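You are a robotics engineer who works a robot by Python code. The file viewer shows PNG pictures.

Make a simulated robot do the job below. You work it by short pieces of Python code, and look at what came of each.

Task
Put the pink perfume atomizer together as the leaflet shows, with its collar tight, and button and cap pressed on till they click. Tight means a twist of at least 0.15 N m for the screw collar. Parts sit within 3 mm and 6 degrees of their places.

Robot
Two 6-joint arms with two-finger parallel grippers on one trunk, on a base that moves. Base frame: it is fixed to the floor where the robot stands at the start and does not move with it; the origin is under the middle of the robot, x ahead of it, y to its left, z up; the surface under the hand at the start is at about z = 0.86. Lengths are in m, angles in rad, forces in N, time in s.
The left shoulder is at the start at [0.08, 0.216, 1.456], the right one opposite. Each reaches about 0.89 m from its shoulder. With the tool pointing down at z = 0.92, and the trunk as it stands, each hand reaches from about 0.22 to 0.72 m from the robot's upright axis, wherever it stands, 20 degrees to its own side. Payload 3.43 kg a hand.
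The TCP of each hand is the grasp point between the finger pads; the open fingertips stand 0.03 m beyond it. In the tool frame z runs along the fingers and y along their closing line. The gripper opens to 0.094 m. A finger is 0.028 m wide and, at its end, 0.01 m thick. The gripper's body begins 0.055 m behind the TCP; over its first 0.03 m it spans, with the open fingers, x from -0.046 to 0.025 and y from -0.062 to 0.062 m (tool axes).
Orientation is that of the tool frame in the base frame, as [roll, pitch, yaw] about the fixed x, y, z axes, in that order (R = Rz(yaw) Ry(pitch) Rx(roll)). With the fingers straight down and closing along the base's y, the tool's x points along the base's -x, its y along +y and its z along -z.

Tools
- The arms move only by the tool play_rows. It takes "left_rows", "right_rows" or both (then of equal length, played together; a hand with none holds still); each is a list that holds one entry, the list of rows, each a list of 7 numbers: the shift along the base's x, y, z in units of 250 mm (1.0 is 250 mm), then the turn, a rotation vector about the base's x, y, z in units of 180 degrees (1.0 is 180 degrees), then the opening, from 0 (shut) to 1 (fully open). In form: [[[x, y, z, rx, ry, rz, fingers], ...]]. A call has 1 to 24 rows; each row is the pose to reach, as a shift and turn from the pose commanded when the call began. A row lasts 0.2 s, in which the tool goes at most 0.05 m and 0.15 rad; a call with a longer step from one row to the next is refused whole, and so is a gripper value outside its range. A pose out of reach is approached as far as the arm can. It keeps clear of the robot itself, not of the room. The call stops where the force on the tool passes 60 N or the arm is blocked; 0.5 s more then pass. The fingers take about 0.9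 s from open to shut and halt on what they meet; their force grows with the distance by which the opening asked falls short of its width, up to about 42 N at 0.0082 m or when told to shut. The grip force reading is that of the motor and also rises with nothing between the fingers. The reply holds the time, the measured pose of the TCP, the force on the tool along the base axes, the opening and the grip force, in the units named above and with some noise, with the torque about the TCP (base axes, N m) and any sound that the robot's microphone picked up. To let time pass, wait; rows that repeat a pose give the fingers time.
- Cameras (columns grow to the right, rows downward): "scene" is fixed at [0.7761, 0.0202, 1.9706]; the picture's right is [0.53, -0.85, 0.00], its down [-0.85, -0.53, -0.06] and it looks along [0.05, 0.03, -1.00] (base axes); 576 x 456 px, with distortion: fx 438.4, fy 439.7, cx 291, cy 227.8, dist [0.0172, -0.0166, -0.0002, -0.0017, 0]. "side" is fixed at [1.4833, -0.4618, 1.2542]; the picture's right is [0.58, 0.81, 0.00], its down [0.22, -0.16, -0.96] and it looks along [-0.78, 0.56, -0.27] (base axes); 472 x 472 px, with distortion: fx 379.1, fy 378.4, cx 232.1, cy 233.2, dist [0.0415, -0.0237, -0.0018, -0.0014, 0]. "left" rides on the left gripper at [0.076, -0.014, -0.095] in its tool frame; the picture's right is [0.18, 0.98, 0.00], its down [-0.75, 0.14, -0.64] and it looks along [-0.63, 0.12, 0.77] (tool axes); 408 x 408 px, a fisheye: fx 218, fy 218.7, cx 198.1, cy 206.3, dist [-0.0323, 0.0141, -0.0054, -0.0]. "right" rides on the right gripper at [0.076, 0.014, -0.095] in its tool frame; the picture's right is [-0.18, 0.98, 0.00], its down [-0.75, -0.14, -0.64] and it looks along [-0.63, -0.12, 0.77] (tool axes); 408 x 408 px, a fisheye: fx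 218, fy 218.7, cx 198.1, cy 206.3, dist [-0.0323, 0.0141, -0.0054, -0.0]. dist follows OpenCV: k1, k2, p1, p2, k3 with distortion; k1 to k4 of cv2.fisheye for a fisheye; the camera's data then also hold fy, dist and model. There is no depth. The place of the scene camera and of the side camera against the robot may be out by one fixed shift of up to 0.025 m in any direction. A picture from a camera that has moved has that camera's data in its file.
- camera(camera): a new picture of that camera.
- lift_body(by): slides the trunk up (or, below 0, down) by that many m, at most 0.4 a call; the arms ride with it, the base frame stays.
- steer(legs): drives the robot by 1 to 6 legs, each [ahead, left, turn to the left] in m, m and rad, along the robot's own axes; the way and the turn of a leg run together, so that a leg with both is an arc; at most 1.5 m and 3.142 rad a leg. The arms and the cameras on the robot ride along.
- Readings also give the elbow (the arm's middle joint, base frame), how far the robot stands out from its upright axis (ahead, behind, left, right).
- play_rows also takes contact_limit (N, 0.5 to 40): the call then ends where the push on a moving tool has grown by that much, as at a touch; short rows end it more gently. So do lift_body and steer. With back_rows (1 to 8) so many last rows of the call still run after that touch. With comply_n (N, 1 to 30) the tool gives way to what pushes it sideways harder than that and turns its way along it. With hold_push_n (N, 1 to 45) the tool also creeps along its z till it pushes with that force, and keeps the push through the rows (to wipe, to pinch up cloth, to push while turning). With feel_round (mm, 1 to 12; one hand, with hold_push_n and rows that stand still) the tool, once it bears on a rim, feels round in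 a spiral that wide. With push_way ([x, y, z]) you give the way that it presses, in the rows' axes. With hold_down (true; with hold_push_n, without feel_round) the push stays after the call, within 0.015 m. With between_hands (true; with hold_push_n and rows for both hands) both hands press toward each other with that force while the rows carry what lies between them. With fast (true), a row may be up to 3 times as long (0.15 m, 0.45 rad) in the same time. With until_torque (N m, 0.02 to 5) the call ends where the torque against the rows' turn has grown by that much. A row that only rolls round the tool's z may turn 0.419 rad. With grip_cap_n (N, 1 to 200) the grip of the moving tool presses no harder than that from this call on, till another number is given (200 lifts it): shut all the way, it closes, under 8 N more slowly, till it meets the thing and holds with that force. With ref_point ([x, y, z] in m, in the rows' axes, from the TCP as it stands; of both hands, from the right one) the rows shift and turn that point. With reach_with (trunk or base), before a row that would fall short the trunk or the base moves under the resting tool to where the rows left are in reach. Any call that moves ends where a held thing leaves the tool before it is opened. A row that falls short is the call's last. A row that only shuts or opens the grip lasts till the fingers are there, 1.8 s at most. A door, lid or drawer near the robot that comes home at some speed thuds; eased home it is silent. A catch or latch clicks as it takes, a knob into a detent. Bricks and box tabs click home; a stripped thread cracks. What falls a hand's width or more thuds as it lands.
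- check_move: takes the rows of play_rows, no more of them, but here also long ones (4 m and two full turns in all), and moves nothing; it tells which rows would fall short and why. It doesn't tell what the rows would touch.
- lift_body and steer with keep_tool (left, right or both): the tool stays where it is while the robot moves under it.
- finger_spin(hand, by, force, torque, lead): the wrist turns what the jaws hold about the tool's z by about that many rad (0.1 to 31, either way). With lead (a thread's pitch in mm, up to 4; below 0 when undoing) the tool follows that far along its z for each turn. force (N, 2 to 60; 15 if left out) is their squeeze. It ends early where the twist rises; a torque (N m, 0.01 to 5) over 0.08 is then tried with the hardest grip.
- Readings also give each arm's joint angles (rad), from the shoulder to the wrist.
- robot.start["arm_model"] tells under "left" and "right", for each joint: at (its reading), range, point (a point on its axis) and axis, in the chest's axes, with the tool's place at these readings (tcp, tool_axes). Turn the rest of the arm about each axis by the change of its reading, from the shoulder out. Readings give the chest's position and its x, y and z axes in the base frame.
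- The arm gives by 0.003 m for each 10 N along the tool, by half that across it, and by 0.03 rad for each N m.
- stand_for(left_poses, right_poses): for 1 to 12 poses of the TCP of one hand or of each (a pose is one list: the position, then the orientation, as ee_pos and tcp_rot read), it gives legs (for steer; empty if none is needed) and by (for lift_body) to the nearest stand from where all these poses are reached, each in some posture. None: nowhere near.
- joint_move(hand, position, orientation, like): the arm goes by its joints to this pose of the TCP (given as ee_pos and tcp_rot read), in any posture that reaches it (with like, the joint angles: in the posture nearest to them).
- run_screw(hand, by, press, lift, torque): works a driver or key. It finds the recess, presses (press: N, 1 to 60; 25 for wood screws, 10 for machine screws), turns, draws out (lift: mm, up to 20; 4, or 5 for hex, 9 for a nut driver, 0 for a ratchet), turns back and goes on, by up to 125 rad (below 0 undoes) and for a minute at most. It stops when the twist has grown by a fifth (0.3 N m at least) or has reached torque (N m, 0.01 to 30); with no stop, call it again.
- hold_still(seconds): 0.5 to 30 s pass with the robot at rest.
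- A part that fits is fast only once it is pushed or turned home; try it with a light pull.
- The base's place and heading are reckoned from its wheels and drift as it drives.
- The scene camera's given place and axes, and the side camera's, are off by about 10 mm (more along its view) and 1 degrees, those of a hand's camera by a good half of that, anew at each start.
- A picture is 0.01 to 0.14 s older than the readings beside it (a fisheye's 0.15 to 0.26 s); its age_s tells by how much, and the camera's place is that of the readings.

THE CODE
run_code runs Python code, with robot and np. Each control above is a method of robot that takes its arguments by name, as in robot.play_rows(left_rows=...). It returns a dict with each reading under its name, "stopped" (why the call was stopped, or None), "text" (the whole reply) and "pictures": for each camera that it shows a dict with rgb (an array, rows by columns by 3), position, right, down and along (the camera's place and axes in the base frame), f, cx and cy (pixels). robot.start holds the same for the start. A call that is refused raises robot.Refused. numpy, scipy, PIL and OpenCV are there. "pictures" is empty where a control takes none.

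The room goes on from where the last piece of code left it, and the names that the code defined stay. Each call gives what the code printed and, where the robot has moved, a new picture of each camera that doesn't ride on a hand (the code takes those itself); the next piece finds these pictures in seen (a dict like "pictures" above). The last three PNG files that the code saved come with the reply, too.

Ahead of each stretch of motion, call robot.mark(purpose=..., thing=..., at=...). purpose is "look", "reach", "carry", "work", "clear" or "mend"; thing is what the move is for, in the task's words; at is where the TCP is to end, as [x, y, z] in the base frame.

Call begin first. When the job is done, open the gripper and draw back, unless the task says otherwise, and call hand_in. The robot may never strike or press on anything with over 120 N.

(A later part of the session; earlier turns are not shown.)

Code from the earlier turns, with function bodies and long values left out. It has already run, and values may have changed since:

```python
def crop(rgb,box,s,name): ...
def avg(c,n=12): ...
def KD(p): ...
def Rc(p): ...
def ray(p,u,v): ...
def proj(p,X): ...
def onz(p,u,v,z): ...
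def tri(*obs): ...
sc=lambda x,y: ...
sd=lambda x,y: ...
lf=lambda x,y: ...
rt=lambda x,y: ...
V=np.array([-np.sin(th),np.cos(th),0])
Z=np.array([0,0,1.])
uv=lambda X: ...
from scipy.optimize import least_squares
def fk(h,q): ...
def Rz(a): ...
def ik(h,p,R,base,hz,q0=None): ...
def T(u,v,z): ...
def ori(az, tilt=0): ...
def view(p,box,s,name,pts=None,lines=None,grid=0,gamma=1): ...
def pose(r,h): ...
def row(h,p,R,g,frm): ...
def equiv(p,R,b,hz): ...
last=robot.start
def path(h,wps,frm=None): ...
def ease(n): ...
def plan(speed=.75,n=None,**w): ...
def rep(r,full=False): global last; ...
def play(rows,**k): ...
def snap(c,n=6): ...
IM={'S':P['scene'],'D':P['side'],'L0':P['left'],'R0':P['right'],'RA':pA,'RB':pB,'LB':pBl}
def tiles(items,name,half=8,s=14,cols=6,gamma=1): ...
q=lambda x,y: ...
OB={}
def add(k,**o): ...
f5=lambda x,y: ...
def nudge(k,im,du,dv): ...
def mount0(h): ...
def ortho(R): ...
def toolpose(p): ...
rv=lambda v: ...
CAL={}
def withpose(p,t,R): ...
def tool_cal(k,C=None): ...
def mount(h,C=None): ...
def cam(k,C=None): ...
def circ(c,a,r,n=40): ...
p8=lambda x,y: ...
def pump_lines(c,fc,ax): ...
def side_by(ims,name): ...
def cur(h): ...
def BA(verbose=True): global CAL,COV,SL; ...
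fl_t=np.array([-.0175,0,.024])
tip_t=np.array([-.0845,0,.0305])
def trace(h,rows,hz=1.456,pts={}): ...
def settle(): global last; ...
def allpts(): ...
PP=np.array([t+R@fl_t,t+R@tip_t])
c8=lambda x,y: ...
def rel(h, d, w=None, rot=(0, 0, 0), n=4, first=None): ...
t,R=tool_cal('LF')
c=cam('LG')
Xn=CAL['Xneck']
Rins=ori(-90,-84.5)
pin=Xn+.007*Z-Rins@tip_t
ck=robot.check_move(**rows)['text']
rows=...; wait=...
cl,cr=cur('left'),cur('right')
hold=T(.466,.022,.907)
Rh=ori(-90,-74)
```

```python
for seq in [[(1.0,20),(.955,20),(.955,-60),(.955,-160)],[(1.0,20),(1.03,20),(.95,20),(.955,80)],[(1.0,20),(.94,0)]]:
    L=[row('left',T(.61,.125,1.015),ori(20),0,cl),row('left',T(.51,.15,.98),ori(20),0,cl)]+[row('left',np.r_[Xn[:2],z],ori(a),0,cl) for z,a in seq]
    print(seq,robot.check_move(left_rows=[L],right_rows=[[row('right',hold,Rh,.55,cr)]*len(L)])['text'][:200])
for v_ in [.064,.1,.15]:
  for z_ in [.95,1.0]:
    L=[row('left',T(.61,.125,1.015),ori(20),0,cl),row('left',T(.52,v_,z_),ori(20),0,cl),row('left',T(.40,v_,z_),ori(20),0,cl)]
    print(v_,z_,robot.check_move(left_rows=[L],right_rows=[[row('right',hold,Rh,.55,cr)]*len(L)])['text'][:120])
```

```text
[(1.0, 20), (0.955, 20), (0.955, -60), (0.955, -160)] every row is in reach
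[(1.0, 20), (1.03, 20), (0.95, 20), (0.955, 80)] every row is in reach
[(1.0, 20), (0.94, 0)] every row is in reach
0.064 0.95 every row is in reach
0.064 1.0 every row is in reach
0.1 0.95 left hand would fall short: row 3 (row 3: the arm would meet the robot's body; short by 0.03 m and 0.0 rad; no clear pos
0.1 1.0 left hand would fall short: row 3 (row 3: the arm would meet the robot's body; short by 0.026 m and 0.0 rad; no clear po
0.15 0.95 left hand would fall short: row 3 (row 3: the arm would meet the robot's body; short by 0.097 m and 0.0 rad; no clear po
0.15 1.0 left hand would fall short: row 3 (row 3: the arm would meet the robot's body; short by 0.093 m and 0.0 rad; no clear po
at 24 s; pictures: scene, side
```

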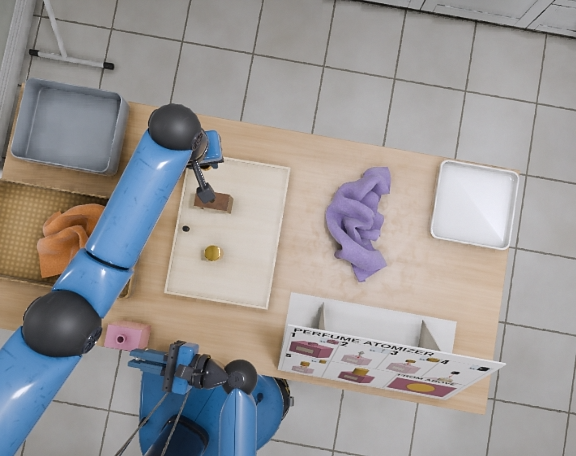

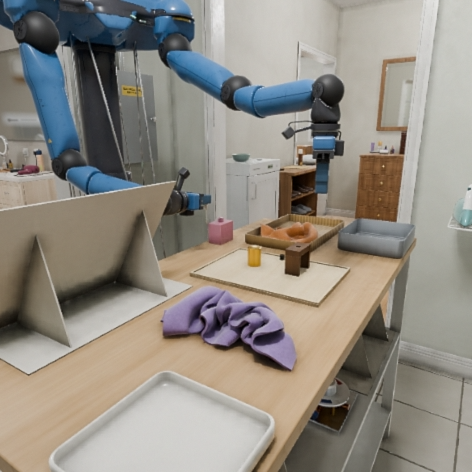

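```python
wait=T(.522,.165,.982)
rows=plan(speed=.8,left=[(T(.65,.115,1.025),ori(-3),None),(wait,ori(-15),None)],right=[(pin-.04*V,Rins,None),(pin,Rins,None)])
ck=robot.check_move(**rows)['text']; print(len(rows['left_rows'][0]),uv(pin),ck)
assert 'every row' in ck
robot.mark(purpose='carry',thing='pump',at=pin.tolist())
play(rows); settle()
IM['LH']=snap('left'); IM['RH']=snap('right'); IM['DH']=snap('side')
t,R=tool_cal('RH'); PP=np.array([t+R@fl_t,t+R@tip_t]); c=cam('LH')
view(c,(0,0,408,408),2.5,'a.png',pts=proj(c,np.r_[allpts(),PP]))
def around(c,X,hw,hh=None):
    u,v=proj(c,X)[0].round().astype(int); hh=hh or hw; return (u-hw,v-hh,u+hw,v+hh)
bx=around(c,Xn+.02*Z,70); print(bx)
view(c,bx,8,'b.png',pts=proj(c,np.r_[allpts(),PP]))
view(cam('DH'),(190,170,260,250),12,'c.png',pts=proj(cam('DH'),PP))
```

```text
14 [0.4661 0.0417 1.0372] every row is in reach
t: 26.9
left joints allow a turn about the tool's z of: [2.443, -3.316]
right joints allow a turn about the tool's z of: [1.571, -4.363]
robot x, y, heading: [0.1141, -0.0139, 0.001]
chest position: [0.1141, -0.0148, 1.4976]
left uvz [0.522  0.164  0.9826] z [ 0.0016  0.0022 -1.    ] F [ 0.1 -0.1 -0.7] T [0.01, 0.0, -0.02] w 0.0264 16.7
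right uvz [0.466  0.0412 1.036 ] z [ 0.0049  0.9954 -0.0956] F [-0.4 -0.2  0.6] T [0.0, -0.01, -0.04] w 0.011 17.6
snap 11 left
snap 12 right
snap 13 side
(np.int64(-22), np.int64(64), np.int64(118), np.int64(204))
at 27 s; pictures: scene, side, a.png, b.png, c.png
```

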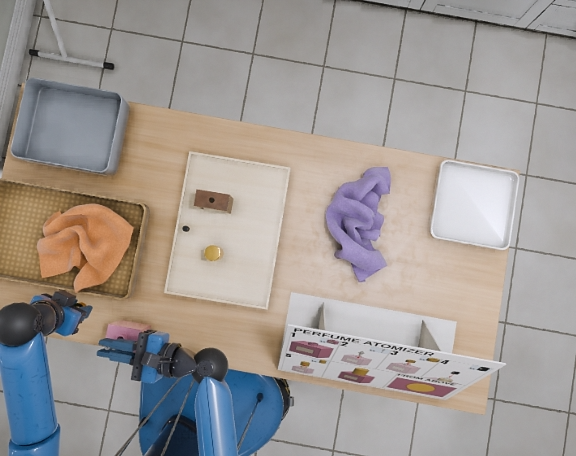

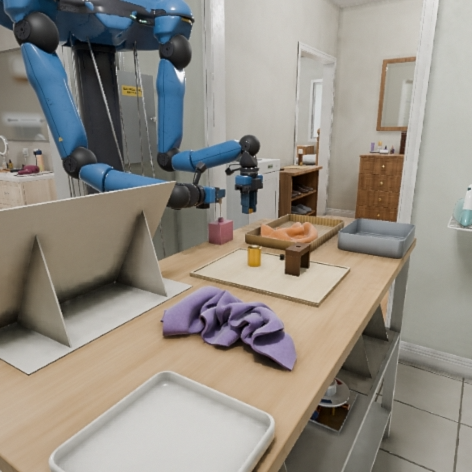

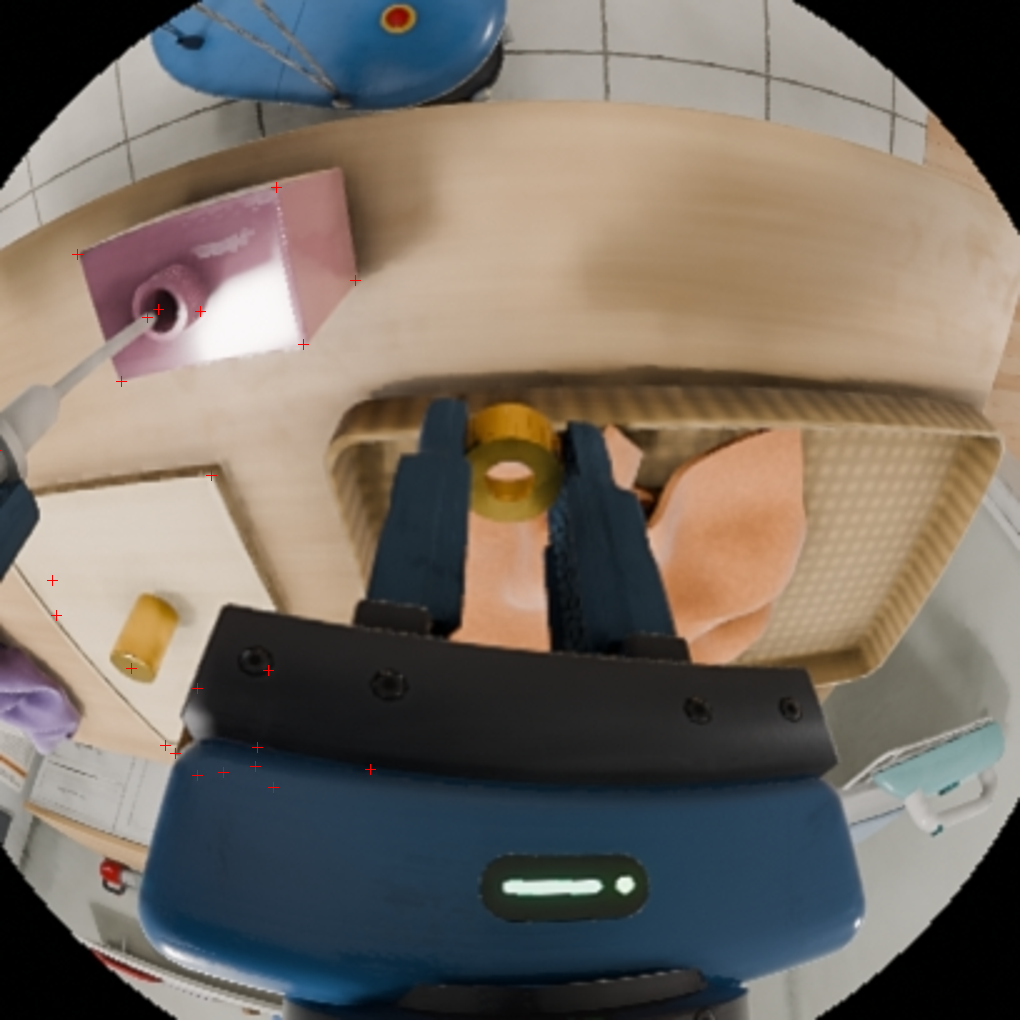

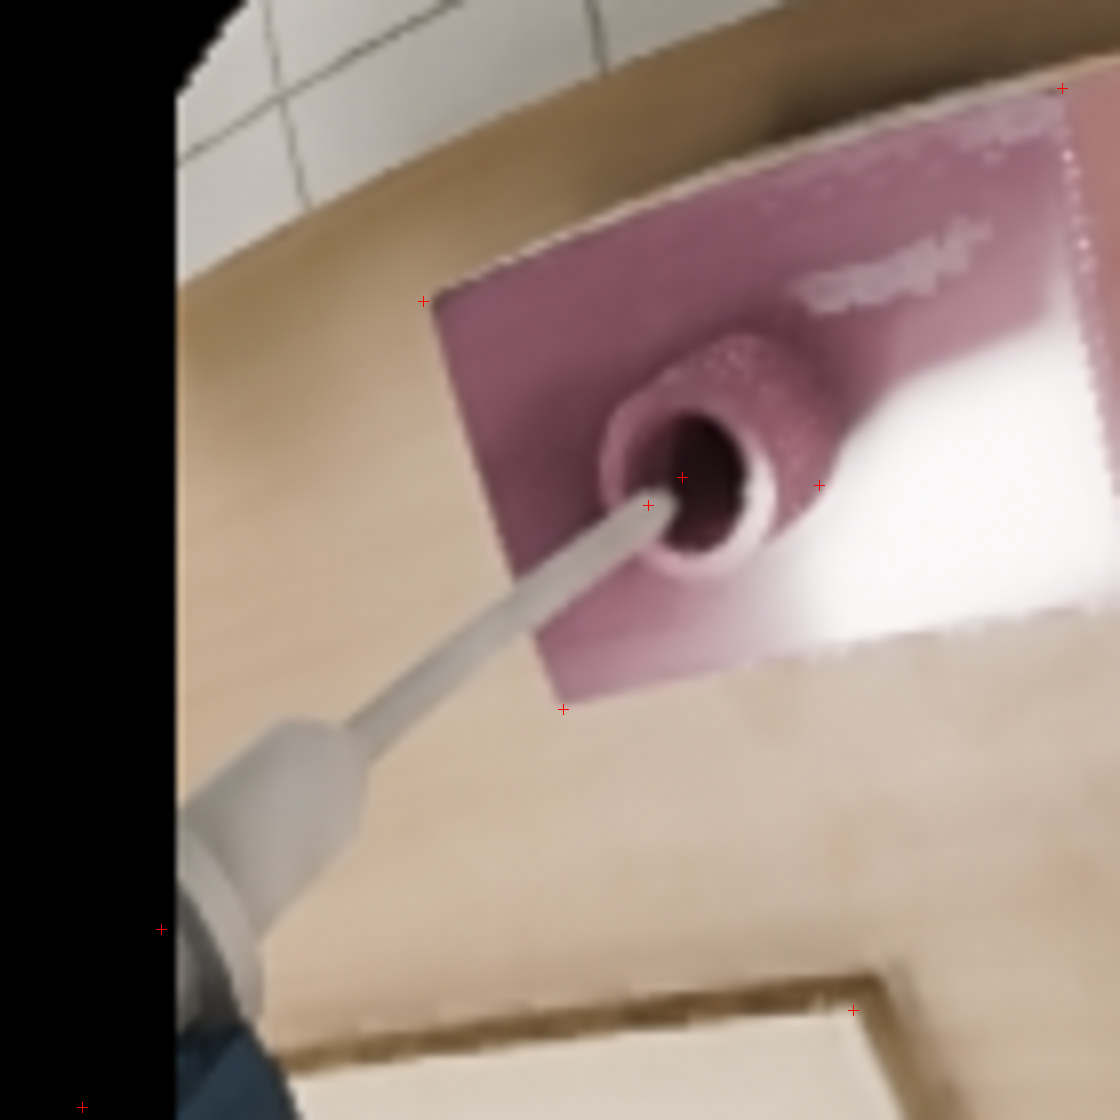

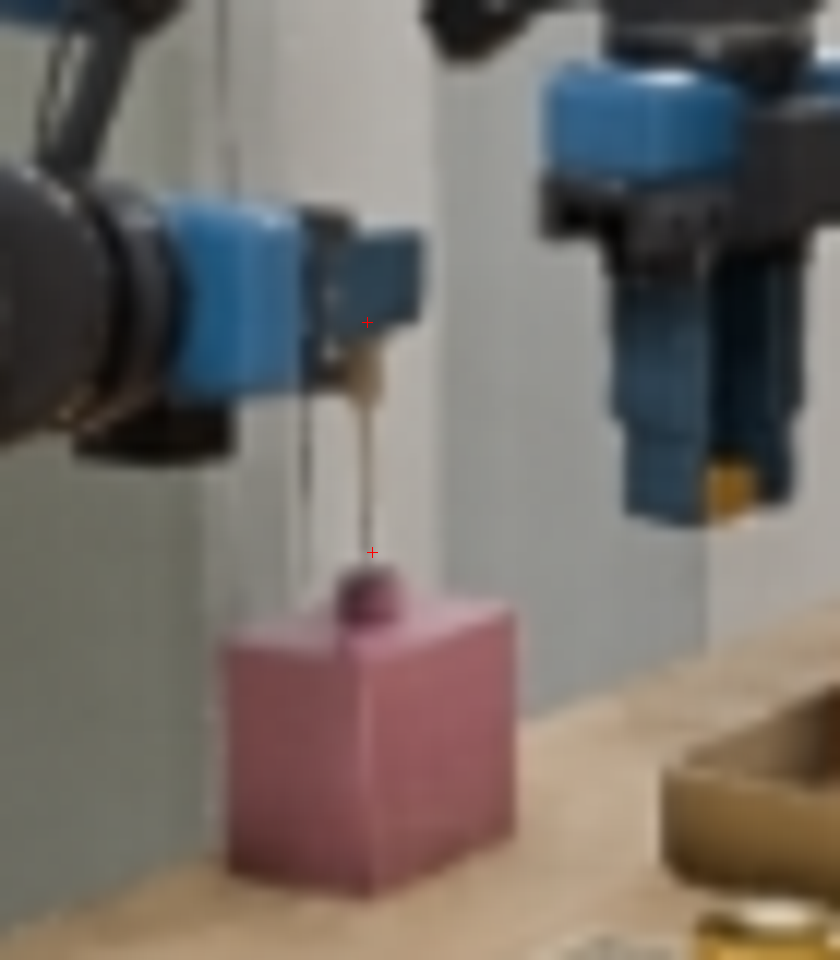

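```python
robot.mark(purpose='carry',thing='pump',at=(pin-.070*Z).tolist())
play(rel('right',-.045*Z+.0003*V,n=7)); settle()
IM['LI']=snap('left'); IM['RI']=snap('right'); IM['DI']=snap('side')
h8=lambda x,y:(-22+x/8-.5,64+y/8-.5)
add('neck',LH=h8(688,481)); add('b1',LH=h8(428,302)); add('b2',LH=h8(562,709)); add('b4',LH=h8(1062,84)); add('b3',LH=q(305,345)); add('b3low',LH=q(356,279)); add('trayNL',LH=h8(852,1004)); add('captop',LH=q(132,667))
tiles([('LH',k,OB[k]['LH']) for k in OB if 'LH' in OB[k]],'c.png')
BA(False); Xn=CAL['Xneck']
c=cam('LI'); t,R=tool_cal('RI'); f_=t+R@fl_t; a_=R@(tip_t-fl_t); a_/=np.linalg.norm(a_); print(uv(f_),uv(a_))
bx=around(c,Xn+.01*Z,36)
side_by([view(c,bx,11,None,lines=pump_lines(c,f_,a_)[3:8]+[proj(c,circ(Xn,Z,r)) for r in(.0065,.0095)]),view(c,bx,11,None)],'a.png')
view(cam('DI'),(205,195,240,235),20,'b.png')
```

```text
t: 29.1
right joints allow a turn about the tool's z of: [1.745, -4.189]
robot x, y, heading: [0.1141, -0.0139, 0.001]
chest position: [0.1143, -0.0146, 1.4976]
left uvz [0.5223 0.1639 0.9825] z [ 0.0007  0.0025 -1.    ] F [ 0.6  0.2 -0.5] T [0.02, -0.01, 0.01] w 0.0264 17.2
right uvz [0.4657 0.0413 0.9917] z [-0.0051  0.9954 -0.0956] F [-0.1 -0.5 -0.3] T [-0.02, 0.01, 0.05] w 0.011 17.9
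snap 14 left
snap 15 right
snap 16 side
D captop(0.2,1.0) trayNL(-0.6,-0.1)
LE captop(1.2,-0.2)
RA st3(0.3,0.8)
S leafc(-0.7,0.5)
Xneck [0.4666 0.0644 0.9434] [0.9 1.  1.3]
Xcaptop [ 0.693  -0.104   0.9182] [0.8 0.6 1.1]
Xstandhole [ 0.8167 -0.0841  0.9356] [0.8 0.7 1.1]
Xcollar [ 0.8724 -0.0902  0.8827] [0.9 0.8 1.3]
Xbutton [ 0.7417 -0.0215  0.879 ] [0.8 0.8 1.2]
Xtubetip [ 0.7027 -0.2373  0.8685] [1.  0.8 1.4]
XtrayNL [0.5768 0.0045 0.8688] [0.8 0.8 1.1]
XtrayNR [ 0.5771 -0.2556  0.8689] [0.7 0.7 1. ]
XtrayFR [ 0.9374 -0.2538  0.8689] [1.1 0.9 1.1]
XtrayFL [0.936  0.0052 0.869 ] [1.1 1.  1.1]
Xb1 [0.441  0.024  0.9277] [0.9 1.  1.2]
Xb2 [0.4922 0.0244 0.9277] [0.9 0.9 1.2]
Xb3 [0.4922 0.1023 0.9278] [0.9 0.8 1.2]
Xb2low [0.4914 0.0249 0.8582] [1.  1.3 1.6]
Xb4 [0.4412 0.1038 0.9277] [0.9 0.9 1.2]
Xb3low [0.4909 0.1025 0.8577] [0.9 0.9 1.6]
Xflange [ 0.6528 -0.1949  0.8738] [1.5 0.8 2.3]
Xleafc [ 0.6273 -0.3042  0.8617] [1.7 2.4 2.5]
Xstandfoot [ 0.7972 -0.1237  0.8668] [0.8 0.7 1.2]
Xst1 [ 0.8366 -0.1236  0.9349] [0.8 0.7 1.2]
Xst2 [ 0.7973 -0.1235  0.9334] [0.8 0.7 1.7]
Xst3 [ 0.7968 -0.0437  0.9341] [0.8 0.7 1.1]
Xst4 [ 0.8359 -0.0444  0.9353] [0.8 0.8 1.1]
[0.4657 0.0644 0.9727] [ 0.001  -0.0003 -1.    ]
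at 30 s; pictures: scene, side, c.png, a.png, b.png
```

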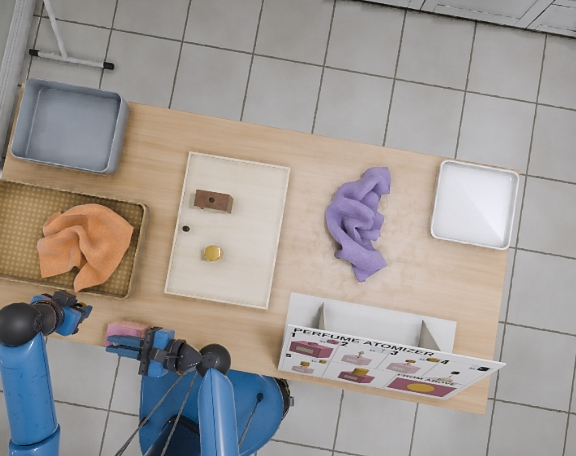

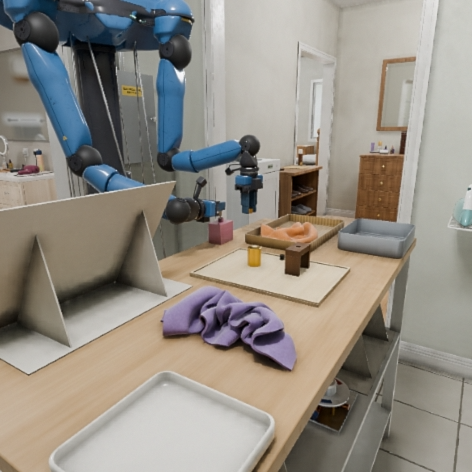

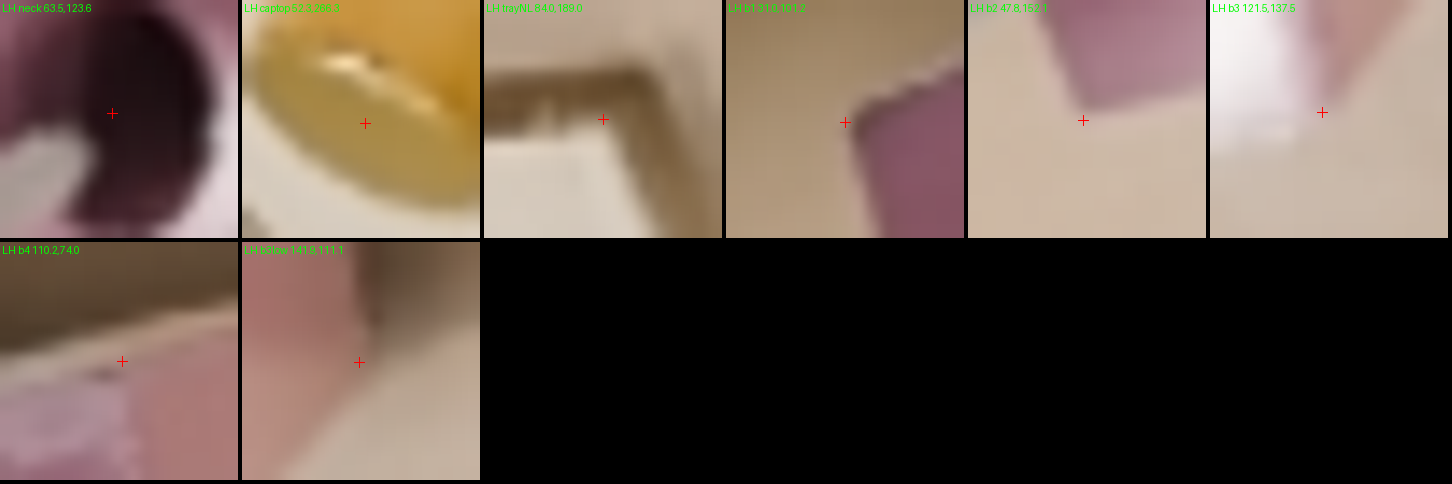

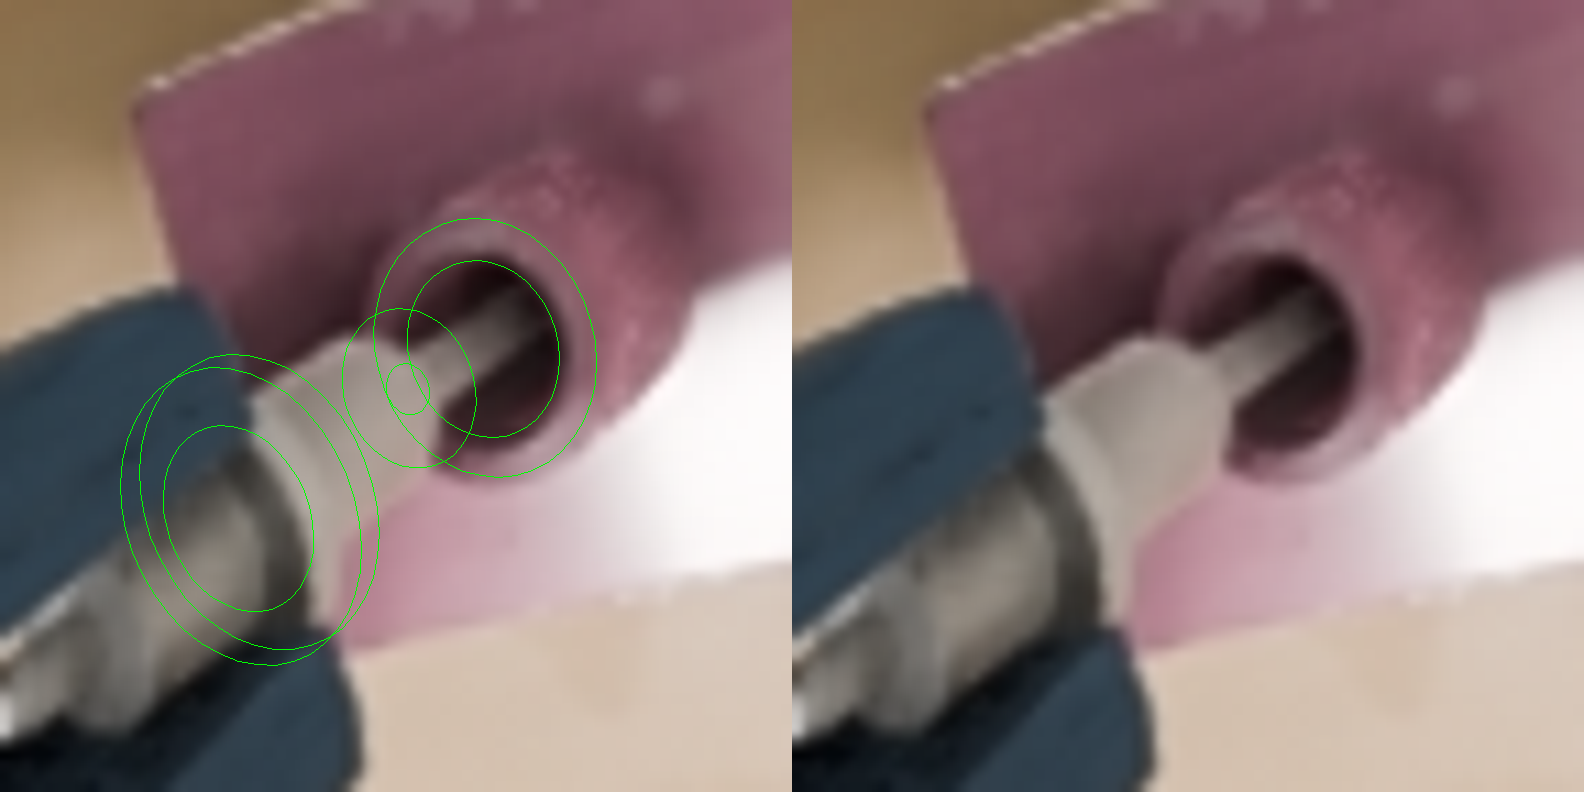

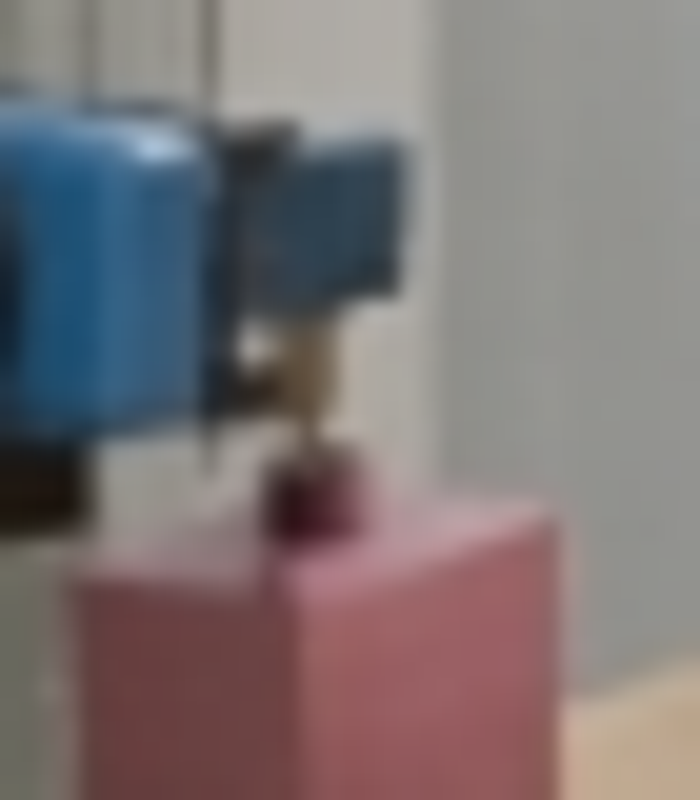

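```python
def fing_lines(c,t,R,w):
    return [proj(c,t+np.array([[.0135,y,-.03],[.0135,y,.03],[-.0135,y,.03],[-.0135,y,-.03]])@R.T) for y in(-w/2,w/2)]
bx=(0,95,90,185)
view(c,bx,13,'a.png',lines=fing_lines(c,t,R,.0122),gamma=.8)
view(cam('LH'),(0,105,90,215),11,'b.png',lines=fing_lines(cam('LH'),*tool_cal('RH'),.0122),gamma=.8)
cr_=cam('RI')
side_by([view(cr_,(185,170,225,235),12,None,lines=pump_lines(cr_,f_,a_)[:7],gamma=.6),view(cr_,(185,170,225,235),12,None,gamma=.6),view(IM['RD'],(185,170,225,235),12,None,gamma=.6)],'c.png')
```

```text
at 30 s; pictures: a.png, b.png, c.png
```

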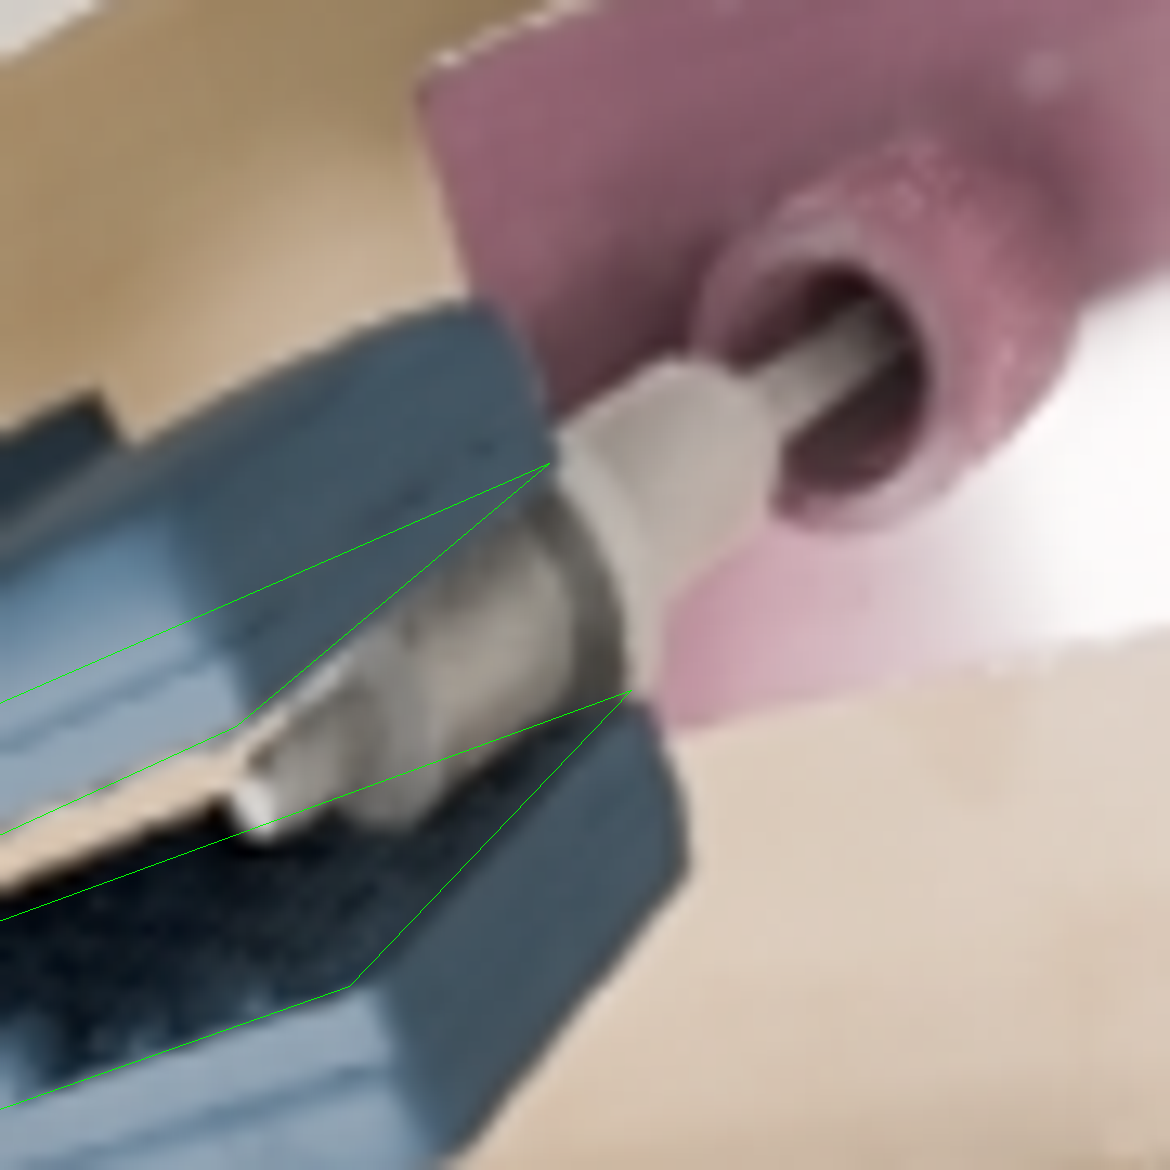

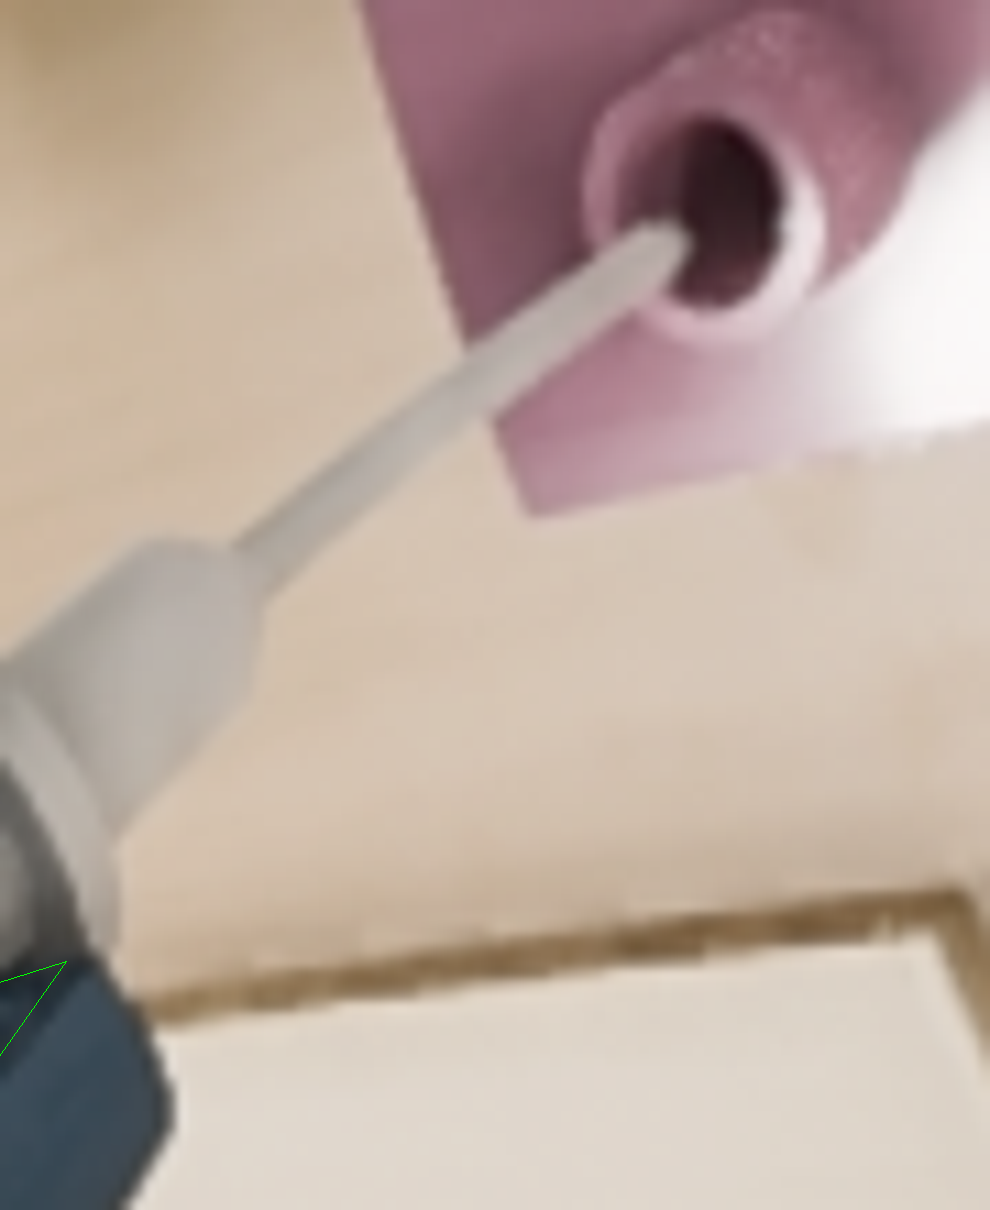

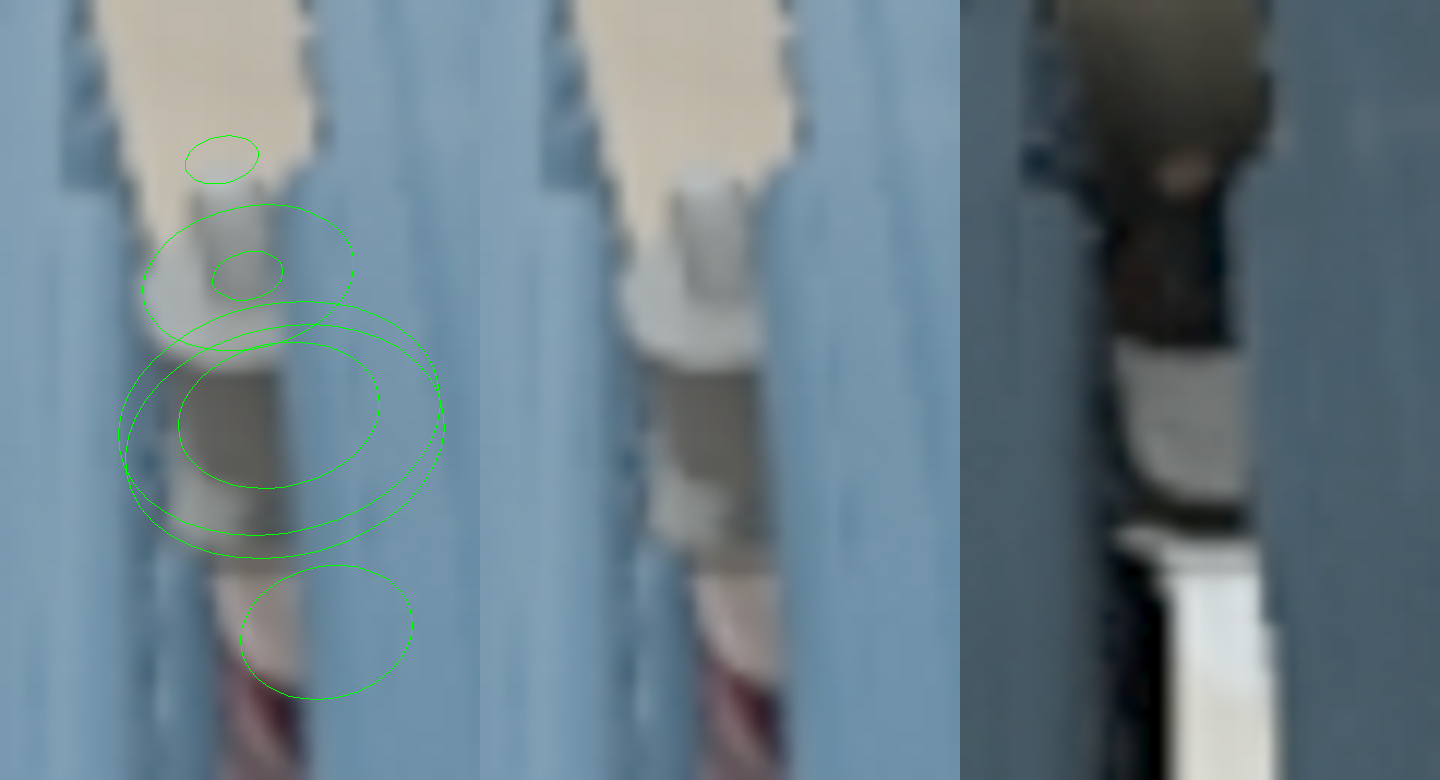

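```python
from scipy.spatial import cKDTree
def px(o,s,L): return np.array(L,float)/s-.5+np.array(o)
def cdist_(c,ctr,a,r,pts):
    C=proj(c,circ(ctr,a,r,181)); out=[]
    for p in pts:
        i=min(np.argmin(np.linalg.norm(C-p,axis=1)),179); d=C[i+1]-C[i]; d/=np.linalg.norm(d); e=p-C[i]; out.append(d[0]*e[1]-d[1]*e[0])
    return np.array(out)
li=lambda L:px((0,95),13,L); lh=lambda L:px((0,105),11,L); ri=lambda L:px((185,170),12,L)
E=[('LI','RI','ub',li([(395,650),(425,700),(440,750),(435,795),(395,828),(360,815)])),('LI','RI','ft',li([(555,487),(590,535),(617,600),(626,670)])),('LI','RI','fb',li([(610,480),(650,560),(665,630),(660,700)])),('LI','RI','be',li([(680,360),(730,372),(765,405),(780,450),(770,500)])),
('LH','RH','be',lh([(160,537),(205,540),(262,620),(255,685)])),('LH','RH','fb',lh([(15,660),(75,740),(110,830),(120,920)])),('LH','RH','ft',lh([(5,765),(50,850),(80,930)])),
('RI','RI','ub',ri([(235,367),(180,355),(143,295)])),('RI','RI','ft',ri([(220,548)])),('RI','RI','fb',ri([(255,573)])),('RI','RI','be',ri([(285,682),(245,660)]))]
cams={k:cam(k) for k in['LI','LH','RI']}; tls={k:tool_cal(k) for k in['RI','RH']}
x0=np.array([-.0175,0,.024,0,.097,-.011,.006,.0096,.002,.02,.0056,-.0195,.0675,0,0,0,0,0,0]); sg=np.array([.004,.0004,.004,.01,.05,.001,.0003,.0004,.001,.002,.0005,.002,.002,.001,.001,.001,.0005,.0005,.0005])
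def unpack(x,im,tk):
    t,R=tls[tk]; t=t+(0 if im=='RI' else x[13:16])+(x[16:19] if im=='LH' else 0); a=np.array([-1,x[3],x[4]]);a/=np.linalg.norm(a); return t,R,t+R@x[:3],R@a
def f(x):
    r=[(x-x0)/sg]; D={'ub':(x[5],x[6]),'ft':(0,x[7]),'fb':(x[8],x[7]),'be':(x[9],x[10])}
    for im,tk,k,pts in E:
        t,R,ff,a=unpack(x,im,tk); r.append(cdist_(cams[im],ff+D[k][0]*a,a,D[k][1],pts)/.4)
    for im,tk,s,o in[('LI','RI',x[11],li((255,805))),('RI','RI',x[11],ri((225,175))),('LH','RH',x[12],lh((665,243)))]:
        t,R,ff,a=unpack(x,im,tk); r.append((proj(cams[im],ff+s*a)[0]-o)/.5)
    t,R,ff,a=unpack(x,'LI','RI')
    r.append((proj(cams['LI'],t+np.array([[.0135,-.0061,.03],[.0135,.0061,.03],[-.0135,.0061,.03]])@R.T)-li([(250,718),(352,995),(640,700)])).ravel()/.7)
    return np.concatenate(r)
s=least_squares(f,x0,x_scale=sg); x=s.x; print(x,np.abs(s.fun).max())
t,R,ff,a=unpack(x,'LI','RI'); print('flange',uv(ff),'axis',uv(a),'body end',uv(ff+x[9]*a),'neck',uv(Xn))
NE=[(lh([(700,116),(750,130),(780,180),(778,250),(745,298),(700,308),(617,190),(640,135)]),3),(lh([(583,180),(600,115),(825,225),(805,300),(720,345),(660,325)]),4)]
s2=least_squares(lambda y:np.r_[np.concatenate([cdist_(cams['LH'],y[:3],Z,y[i],p) for p,i in NE]),(y[2]-Xn[2])*1e4],np.r_[Xn,.007,.01],x_scale=.001); print(uv(s2.x[:3]),s2.x[3:],s2.fun.round(1))
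print(proj(cam('DI'),np.array([ff+x[9]*a,Xn])),205+306/20-.5,205+315/20-.5)
```

```text
[-0.0153  0.0001  0.0213 -0.0019  0.1629 -0.0107  0.0058  0.0096  0.0036  0.0202  0.0052 -0.0187  0.0672  0.0008 -0.0003 -0.0009 -0.0004  0.0004
 -0.0009] 2.281078735988391
flange [0.4664 0.0614 0.9743] axis [-0.0014  0.0643 -0.9979] body end [0.4663 0.0627 0.9541] neck [0.4666 0.0644 0.9434]
[0.4666 0.0642 0.9434] [0.0072 0.0103] [-0.5  0.3  0.1 -0.3  0.1  0.3  0.1 -0.   0.   0.3  0.   0.2 -0.2 -0.4 -0. ]
[[220.2378 214.2093]
 [220.6203 217.1012]] 219.8 220.25
at 30 s; pictures: none, as the robot has not moved
```

```python
Xn=s2.x[:3].copy()
w_=np.cross(a,-Z); tt,RR=tls['RI']
off=ff-(tt+x[13:16])
corr=(Xn-ff)-(rv(w_)@off-off); corr[2]=-(rv(w_)@off-off)[2]
print(uv(corr),w_)
rows=[[*((corr*k-d*Z)/.25),*(w_*k/np.pi),0] for k,d in[(.4,.002),(.8,.005),(1,.009),(1,.014),(1,.019),(1,.0235),(1,.0265)]]
play(dict(right_rows=[rows]),contact_limit=4); settle()
IM['LJ']=snap('left'); IM['RJ']=snap('right'); IM['DJ']=snap('side')
c=cam('LJ')
prof=[(-.0187,.002),(-.0107,.002),(-.0107,.0059),(0,.0059),(0,.0096),(.003,.0096)]
side_by([view(c,(10,95,90,175),10,None,lines=pump_lines(c,Xn+.003*Z,-Z),gamma=.8),view(c,(10,95,90,175),10,None,gamma=.8)],'a.png')
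view(cam('DJ'),(205,195,240,235),20,'b.png')
```

```text
[0.0002 0.004  0.0012] [-0.0591 -0.0256  0.    ]
t: 31.3
right joints allow a turn about the tool's z of: [1.745, -4.189]
robot x, y, heading: [0.1141, -0.0139, 0.001]
chest position: [0.1141, -0.0147, 1.4976]
left uvz [0.5222 0.1638 0.9826] z [-0.0001  0.0037 -1.    ] F [-0.6  1.   1.2] T [0.02, 0.01, -0.02] w 0.0264 16.7
right uvz [0.4666 0.0463 0.9683] z [-0.0047  0.988  -0.1541] F [-0.5 -0.4  1.6] T [0.01, 0.05, 0.06] w 0.011 17.6
snap 17 left
snap 18 right
snap 19 side
at 32 s; pictures: scene, side, a.png, b.png
```

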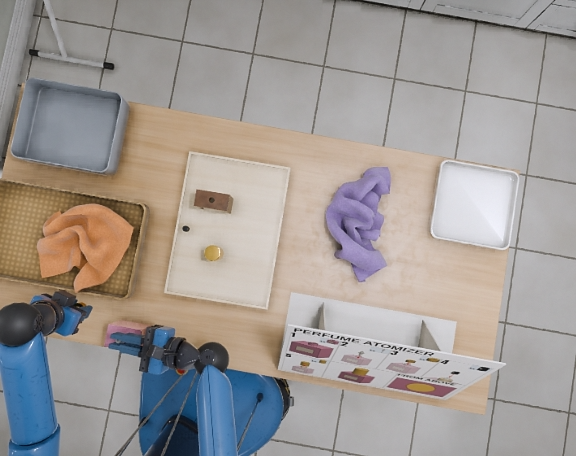

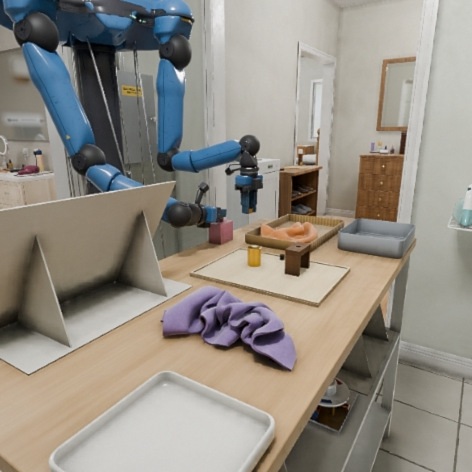

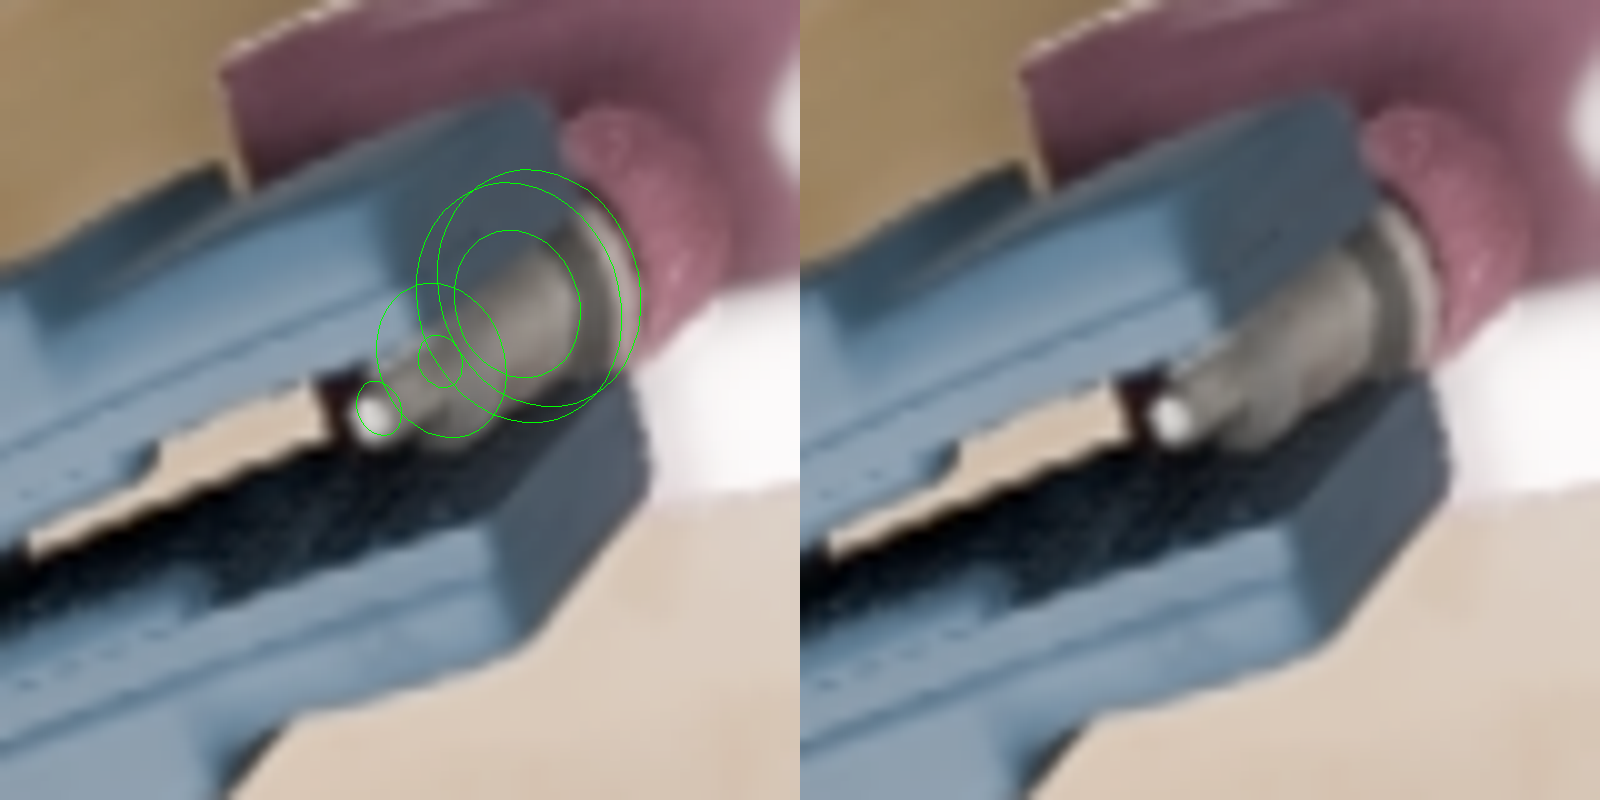

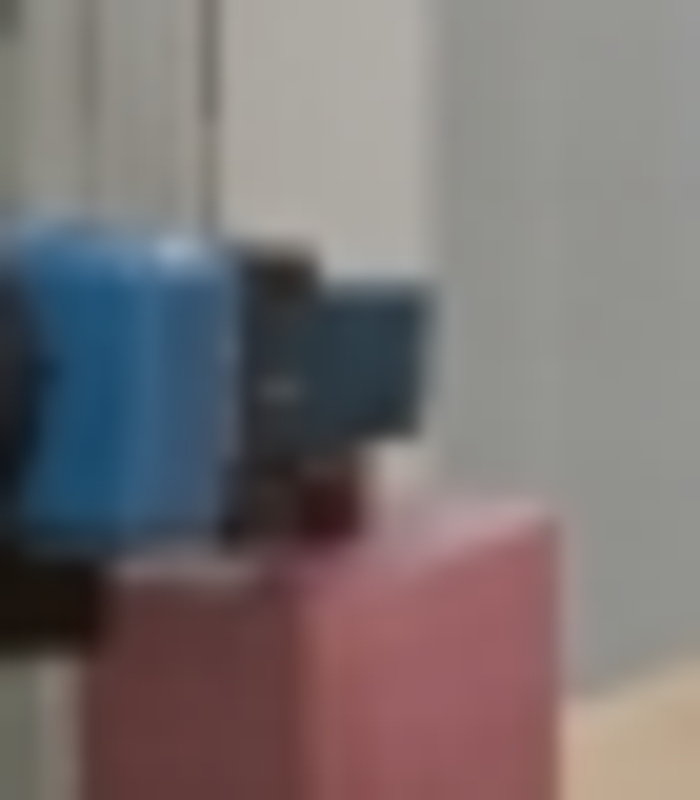

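```python
print(last['right_force'],uv(pose(last,'right')[0]))
hold=T(.4662,.024,.907); Rh=ori(-90,-75)
robot.mark(purpose='clear',thing='pump',at=pose(last,'right')[0].tolist())
play(dict(right_rows=[[[0,0,0,0,0,0,.068/.094]]]))
IM['LK']=snap('left'); IM['RK']=snap('right')
rows=plan(speed=.35,right=[(hold,Rh,.068)]); ck=robot.check_move(**rows)['text']; print(ck); assert 'every row' in ck and last['right_grip_width']>.064
robot.mark(purpose='reach',thing='bottle',at=hold.tolist())
play(rows); settle()
IM['LL']=snap('left'); IM['RL']=snap('right')
c=cam('LL'); c2=cam('RK'); c3=cam('RL')
side_by([view(k,around(k,Xn+.006*Z,26),10,None,lines=pump_lines(k,Xn+.003*Z,-Z),gamma=.8) for k in(c,c2,c3)],'a.png')
view(c3,(0,0,408,408),2.5,'b.png',pts=proj(c3,allpts()))
view(c,(0,30,180,200),6,'c.png',pts=proj(c,allpts()))
```

```text
[0.0, -0.5, 1.5] [0.4666 0.0463 0.9683]
t: 32.8
right joints allow a turn about the tool's z of: [1.745, -4.189]
robot x, y, heading: [0.1141, -0.0139, 0.001]
chest position: [0.1142, -0.0147, 1.4976]
left uvz [0.5223 0.1639 0.9826] z [-0.0001  0.0037 -1.    ] F [ 0.1 -0.4  0.3] T [0.0, 0.0, 0.03] w 0.0264 16.6
right uvz [0.4646 0.0464 0.9673] z [-0.0077  0.9869 -0.161 ] F [0.4 0.1 0.5] T [-0.03, 0.0, 0.02] w 0.0681 0.0
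snap 20 left
snap 21 right
every row is in reach
t: 34.4
right joints allow a turn about the tool's z of: [1.92, -4.014]
robot x, y, heading: [0.1141, -0.0139, 0.001]
chest position: [0.1144, -0.0146, 1.4976]
left uvz [0.5223 0.1639 0.9825] z [-0.0001  0.0037 -1.    ] F [-0.2 -0.7 -0.1] T [0.0, -0.04, -0.02] w 0.0264 17.3
right uvz [0.4664 0.0242 0.9065] z [ 0.008   0.9662 -0.2578] F [-0.8 -0.7 -0.6] T [0.0, -0.02, -0.01] w 0.0681 0.0
snap 22 left
snap 23 right
at 35 s; pictures: scene, side, a.png, b.png, c.png
```

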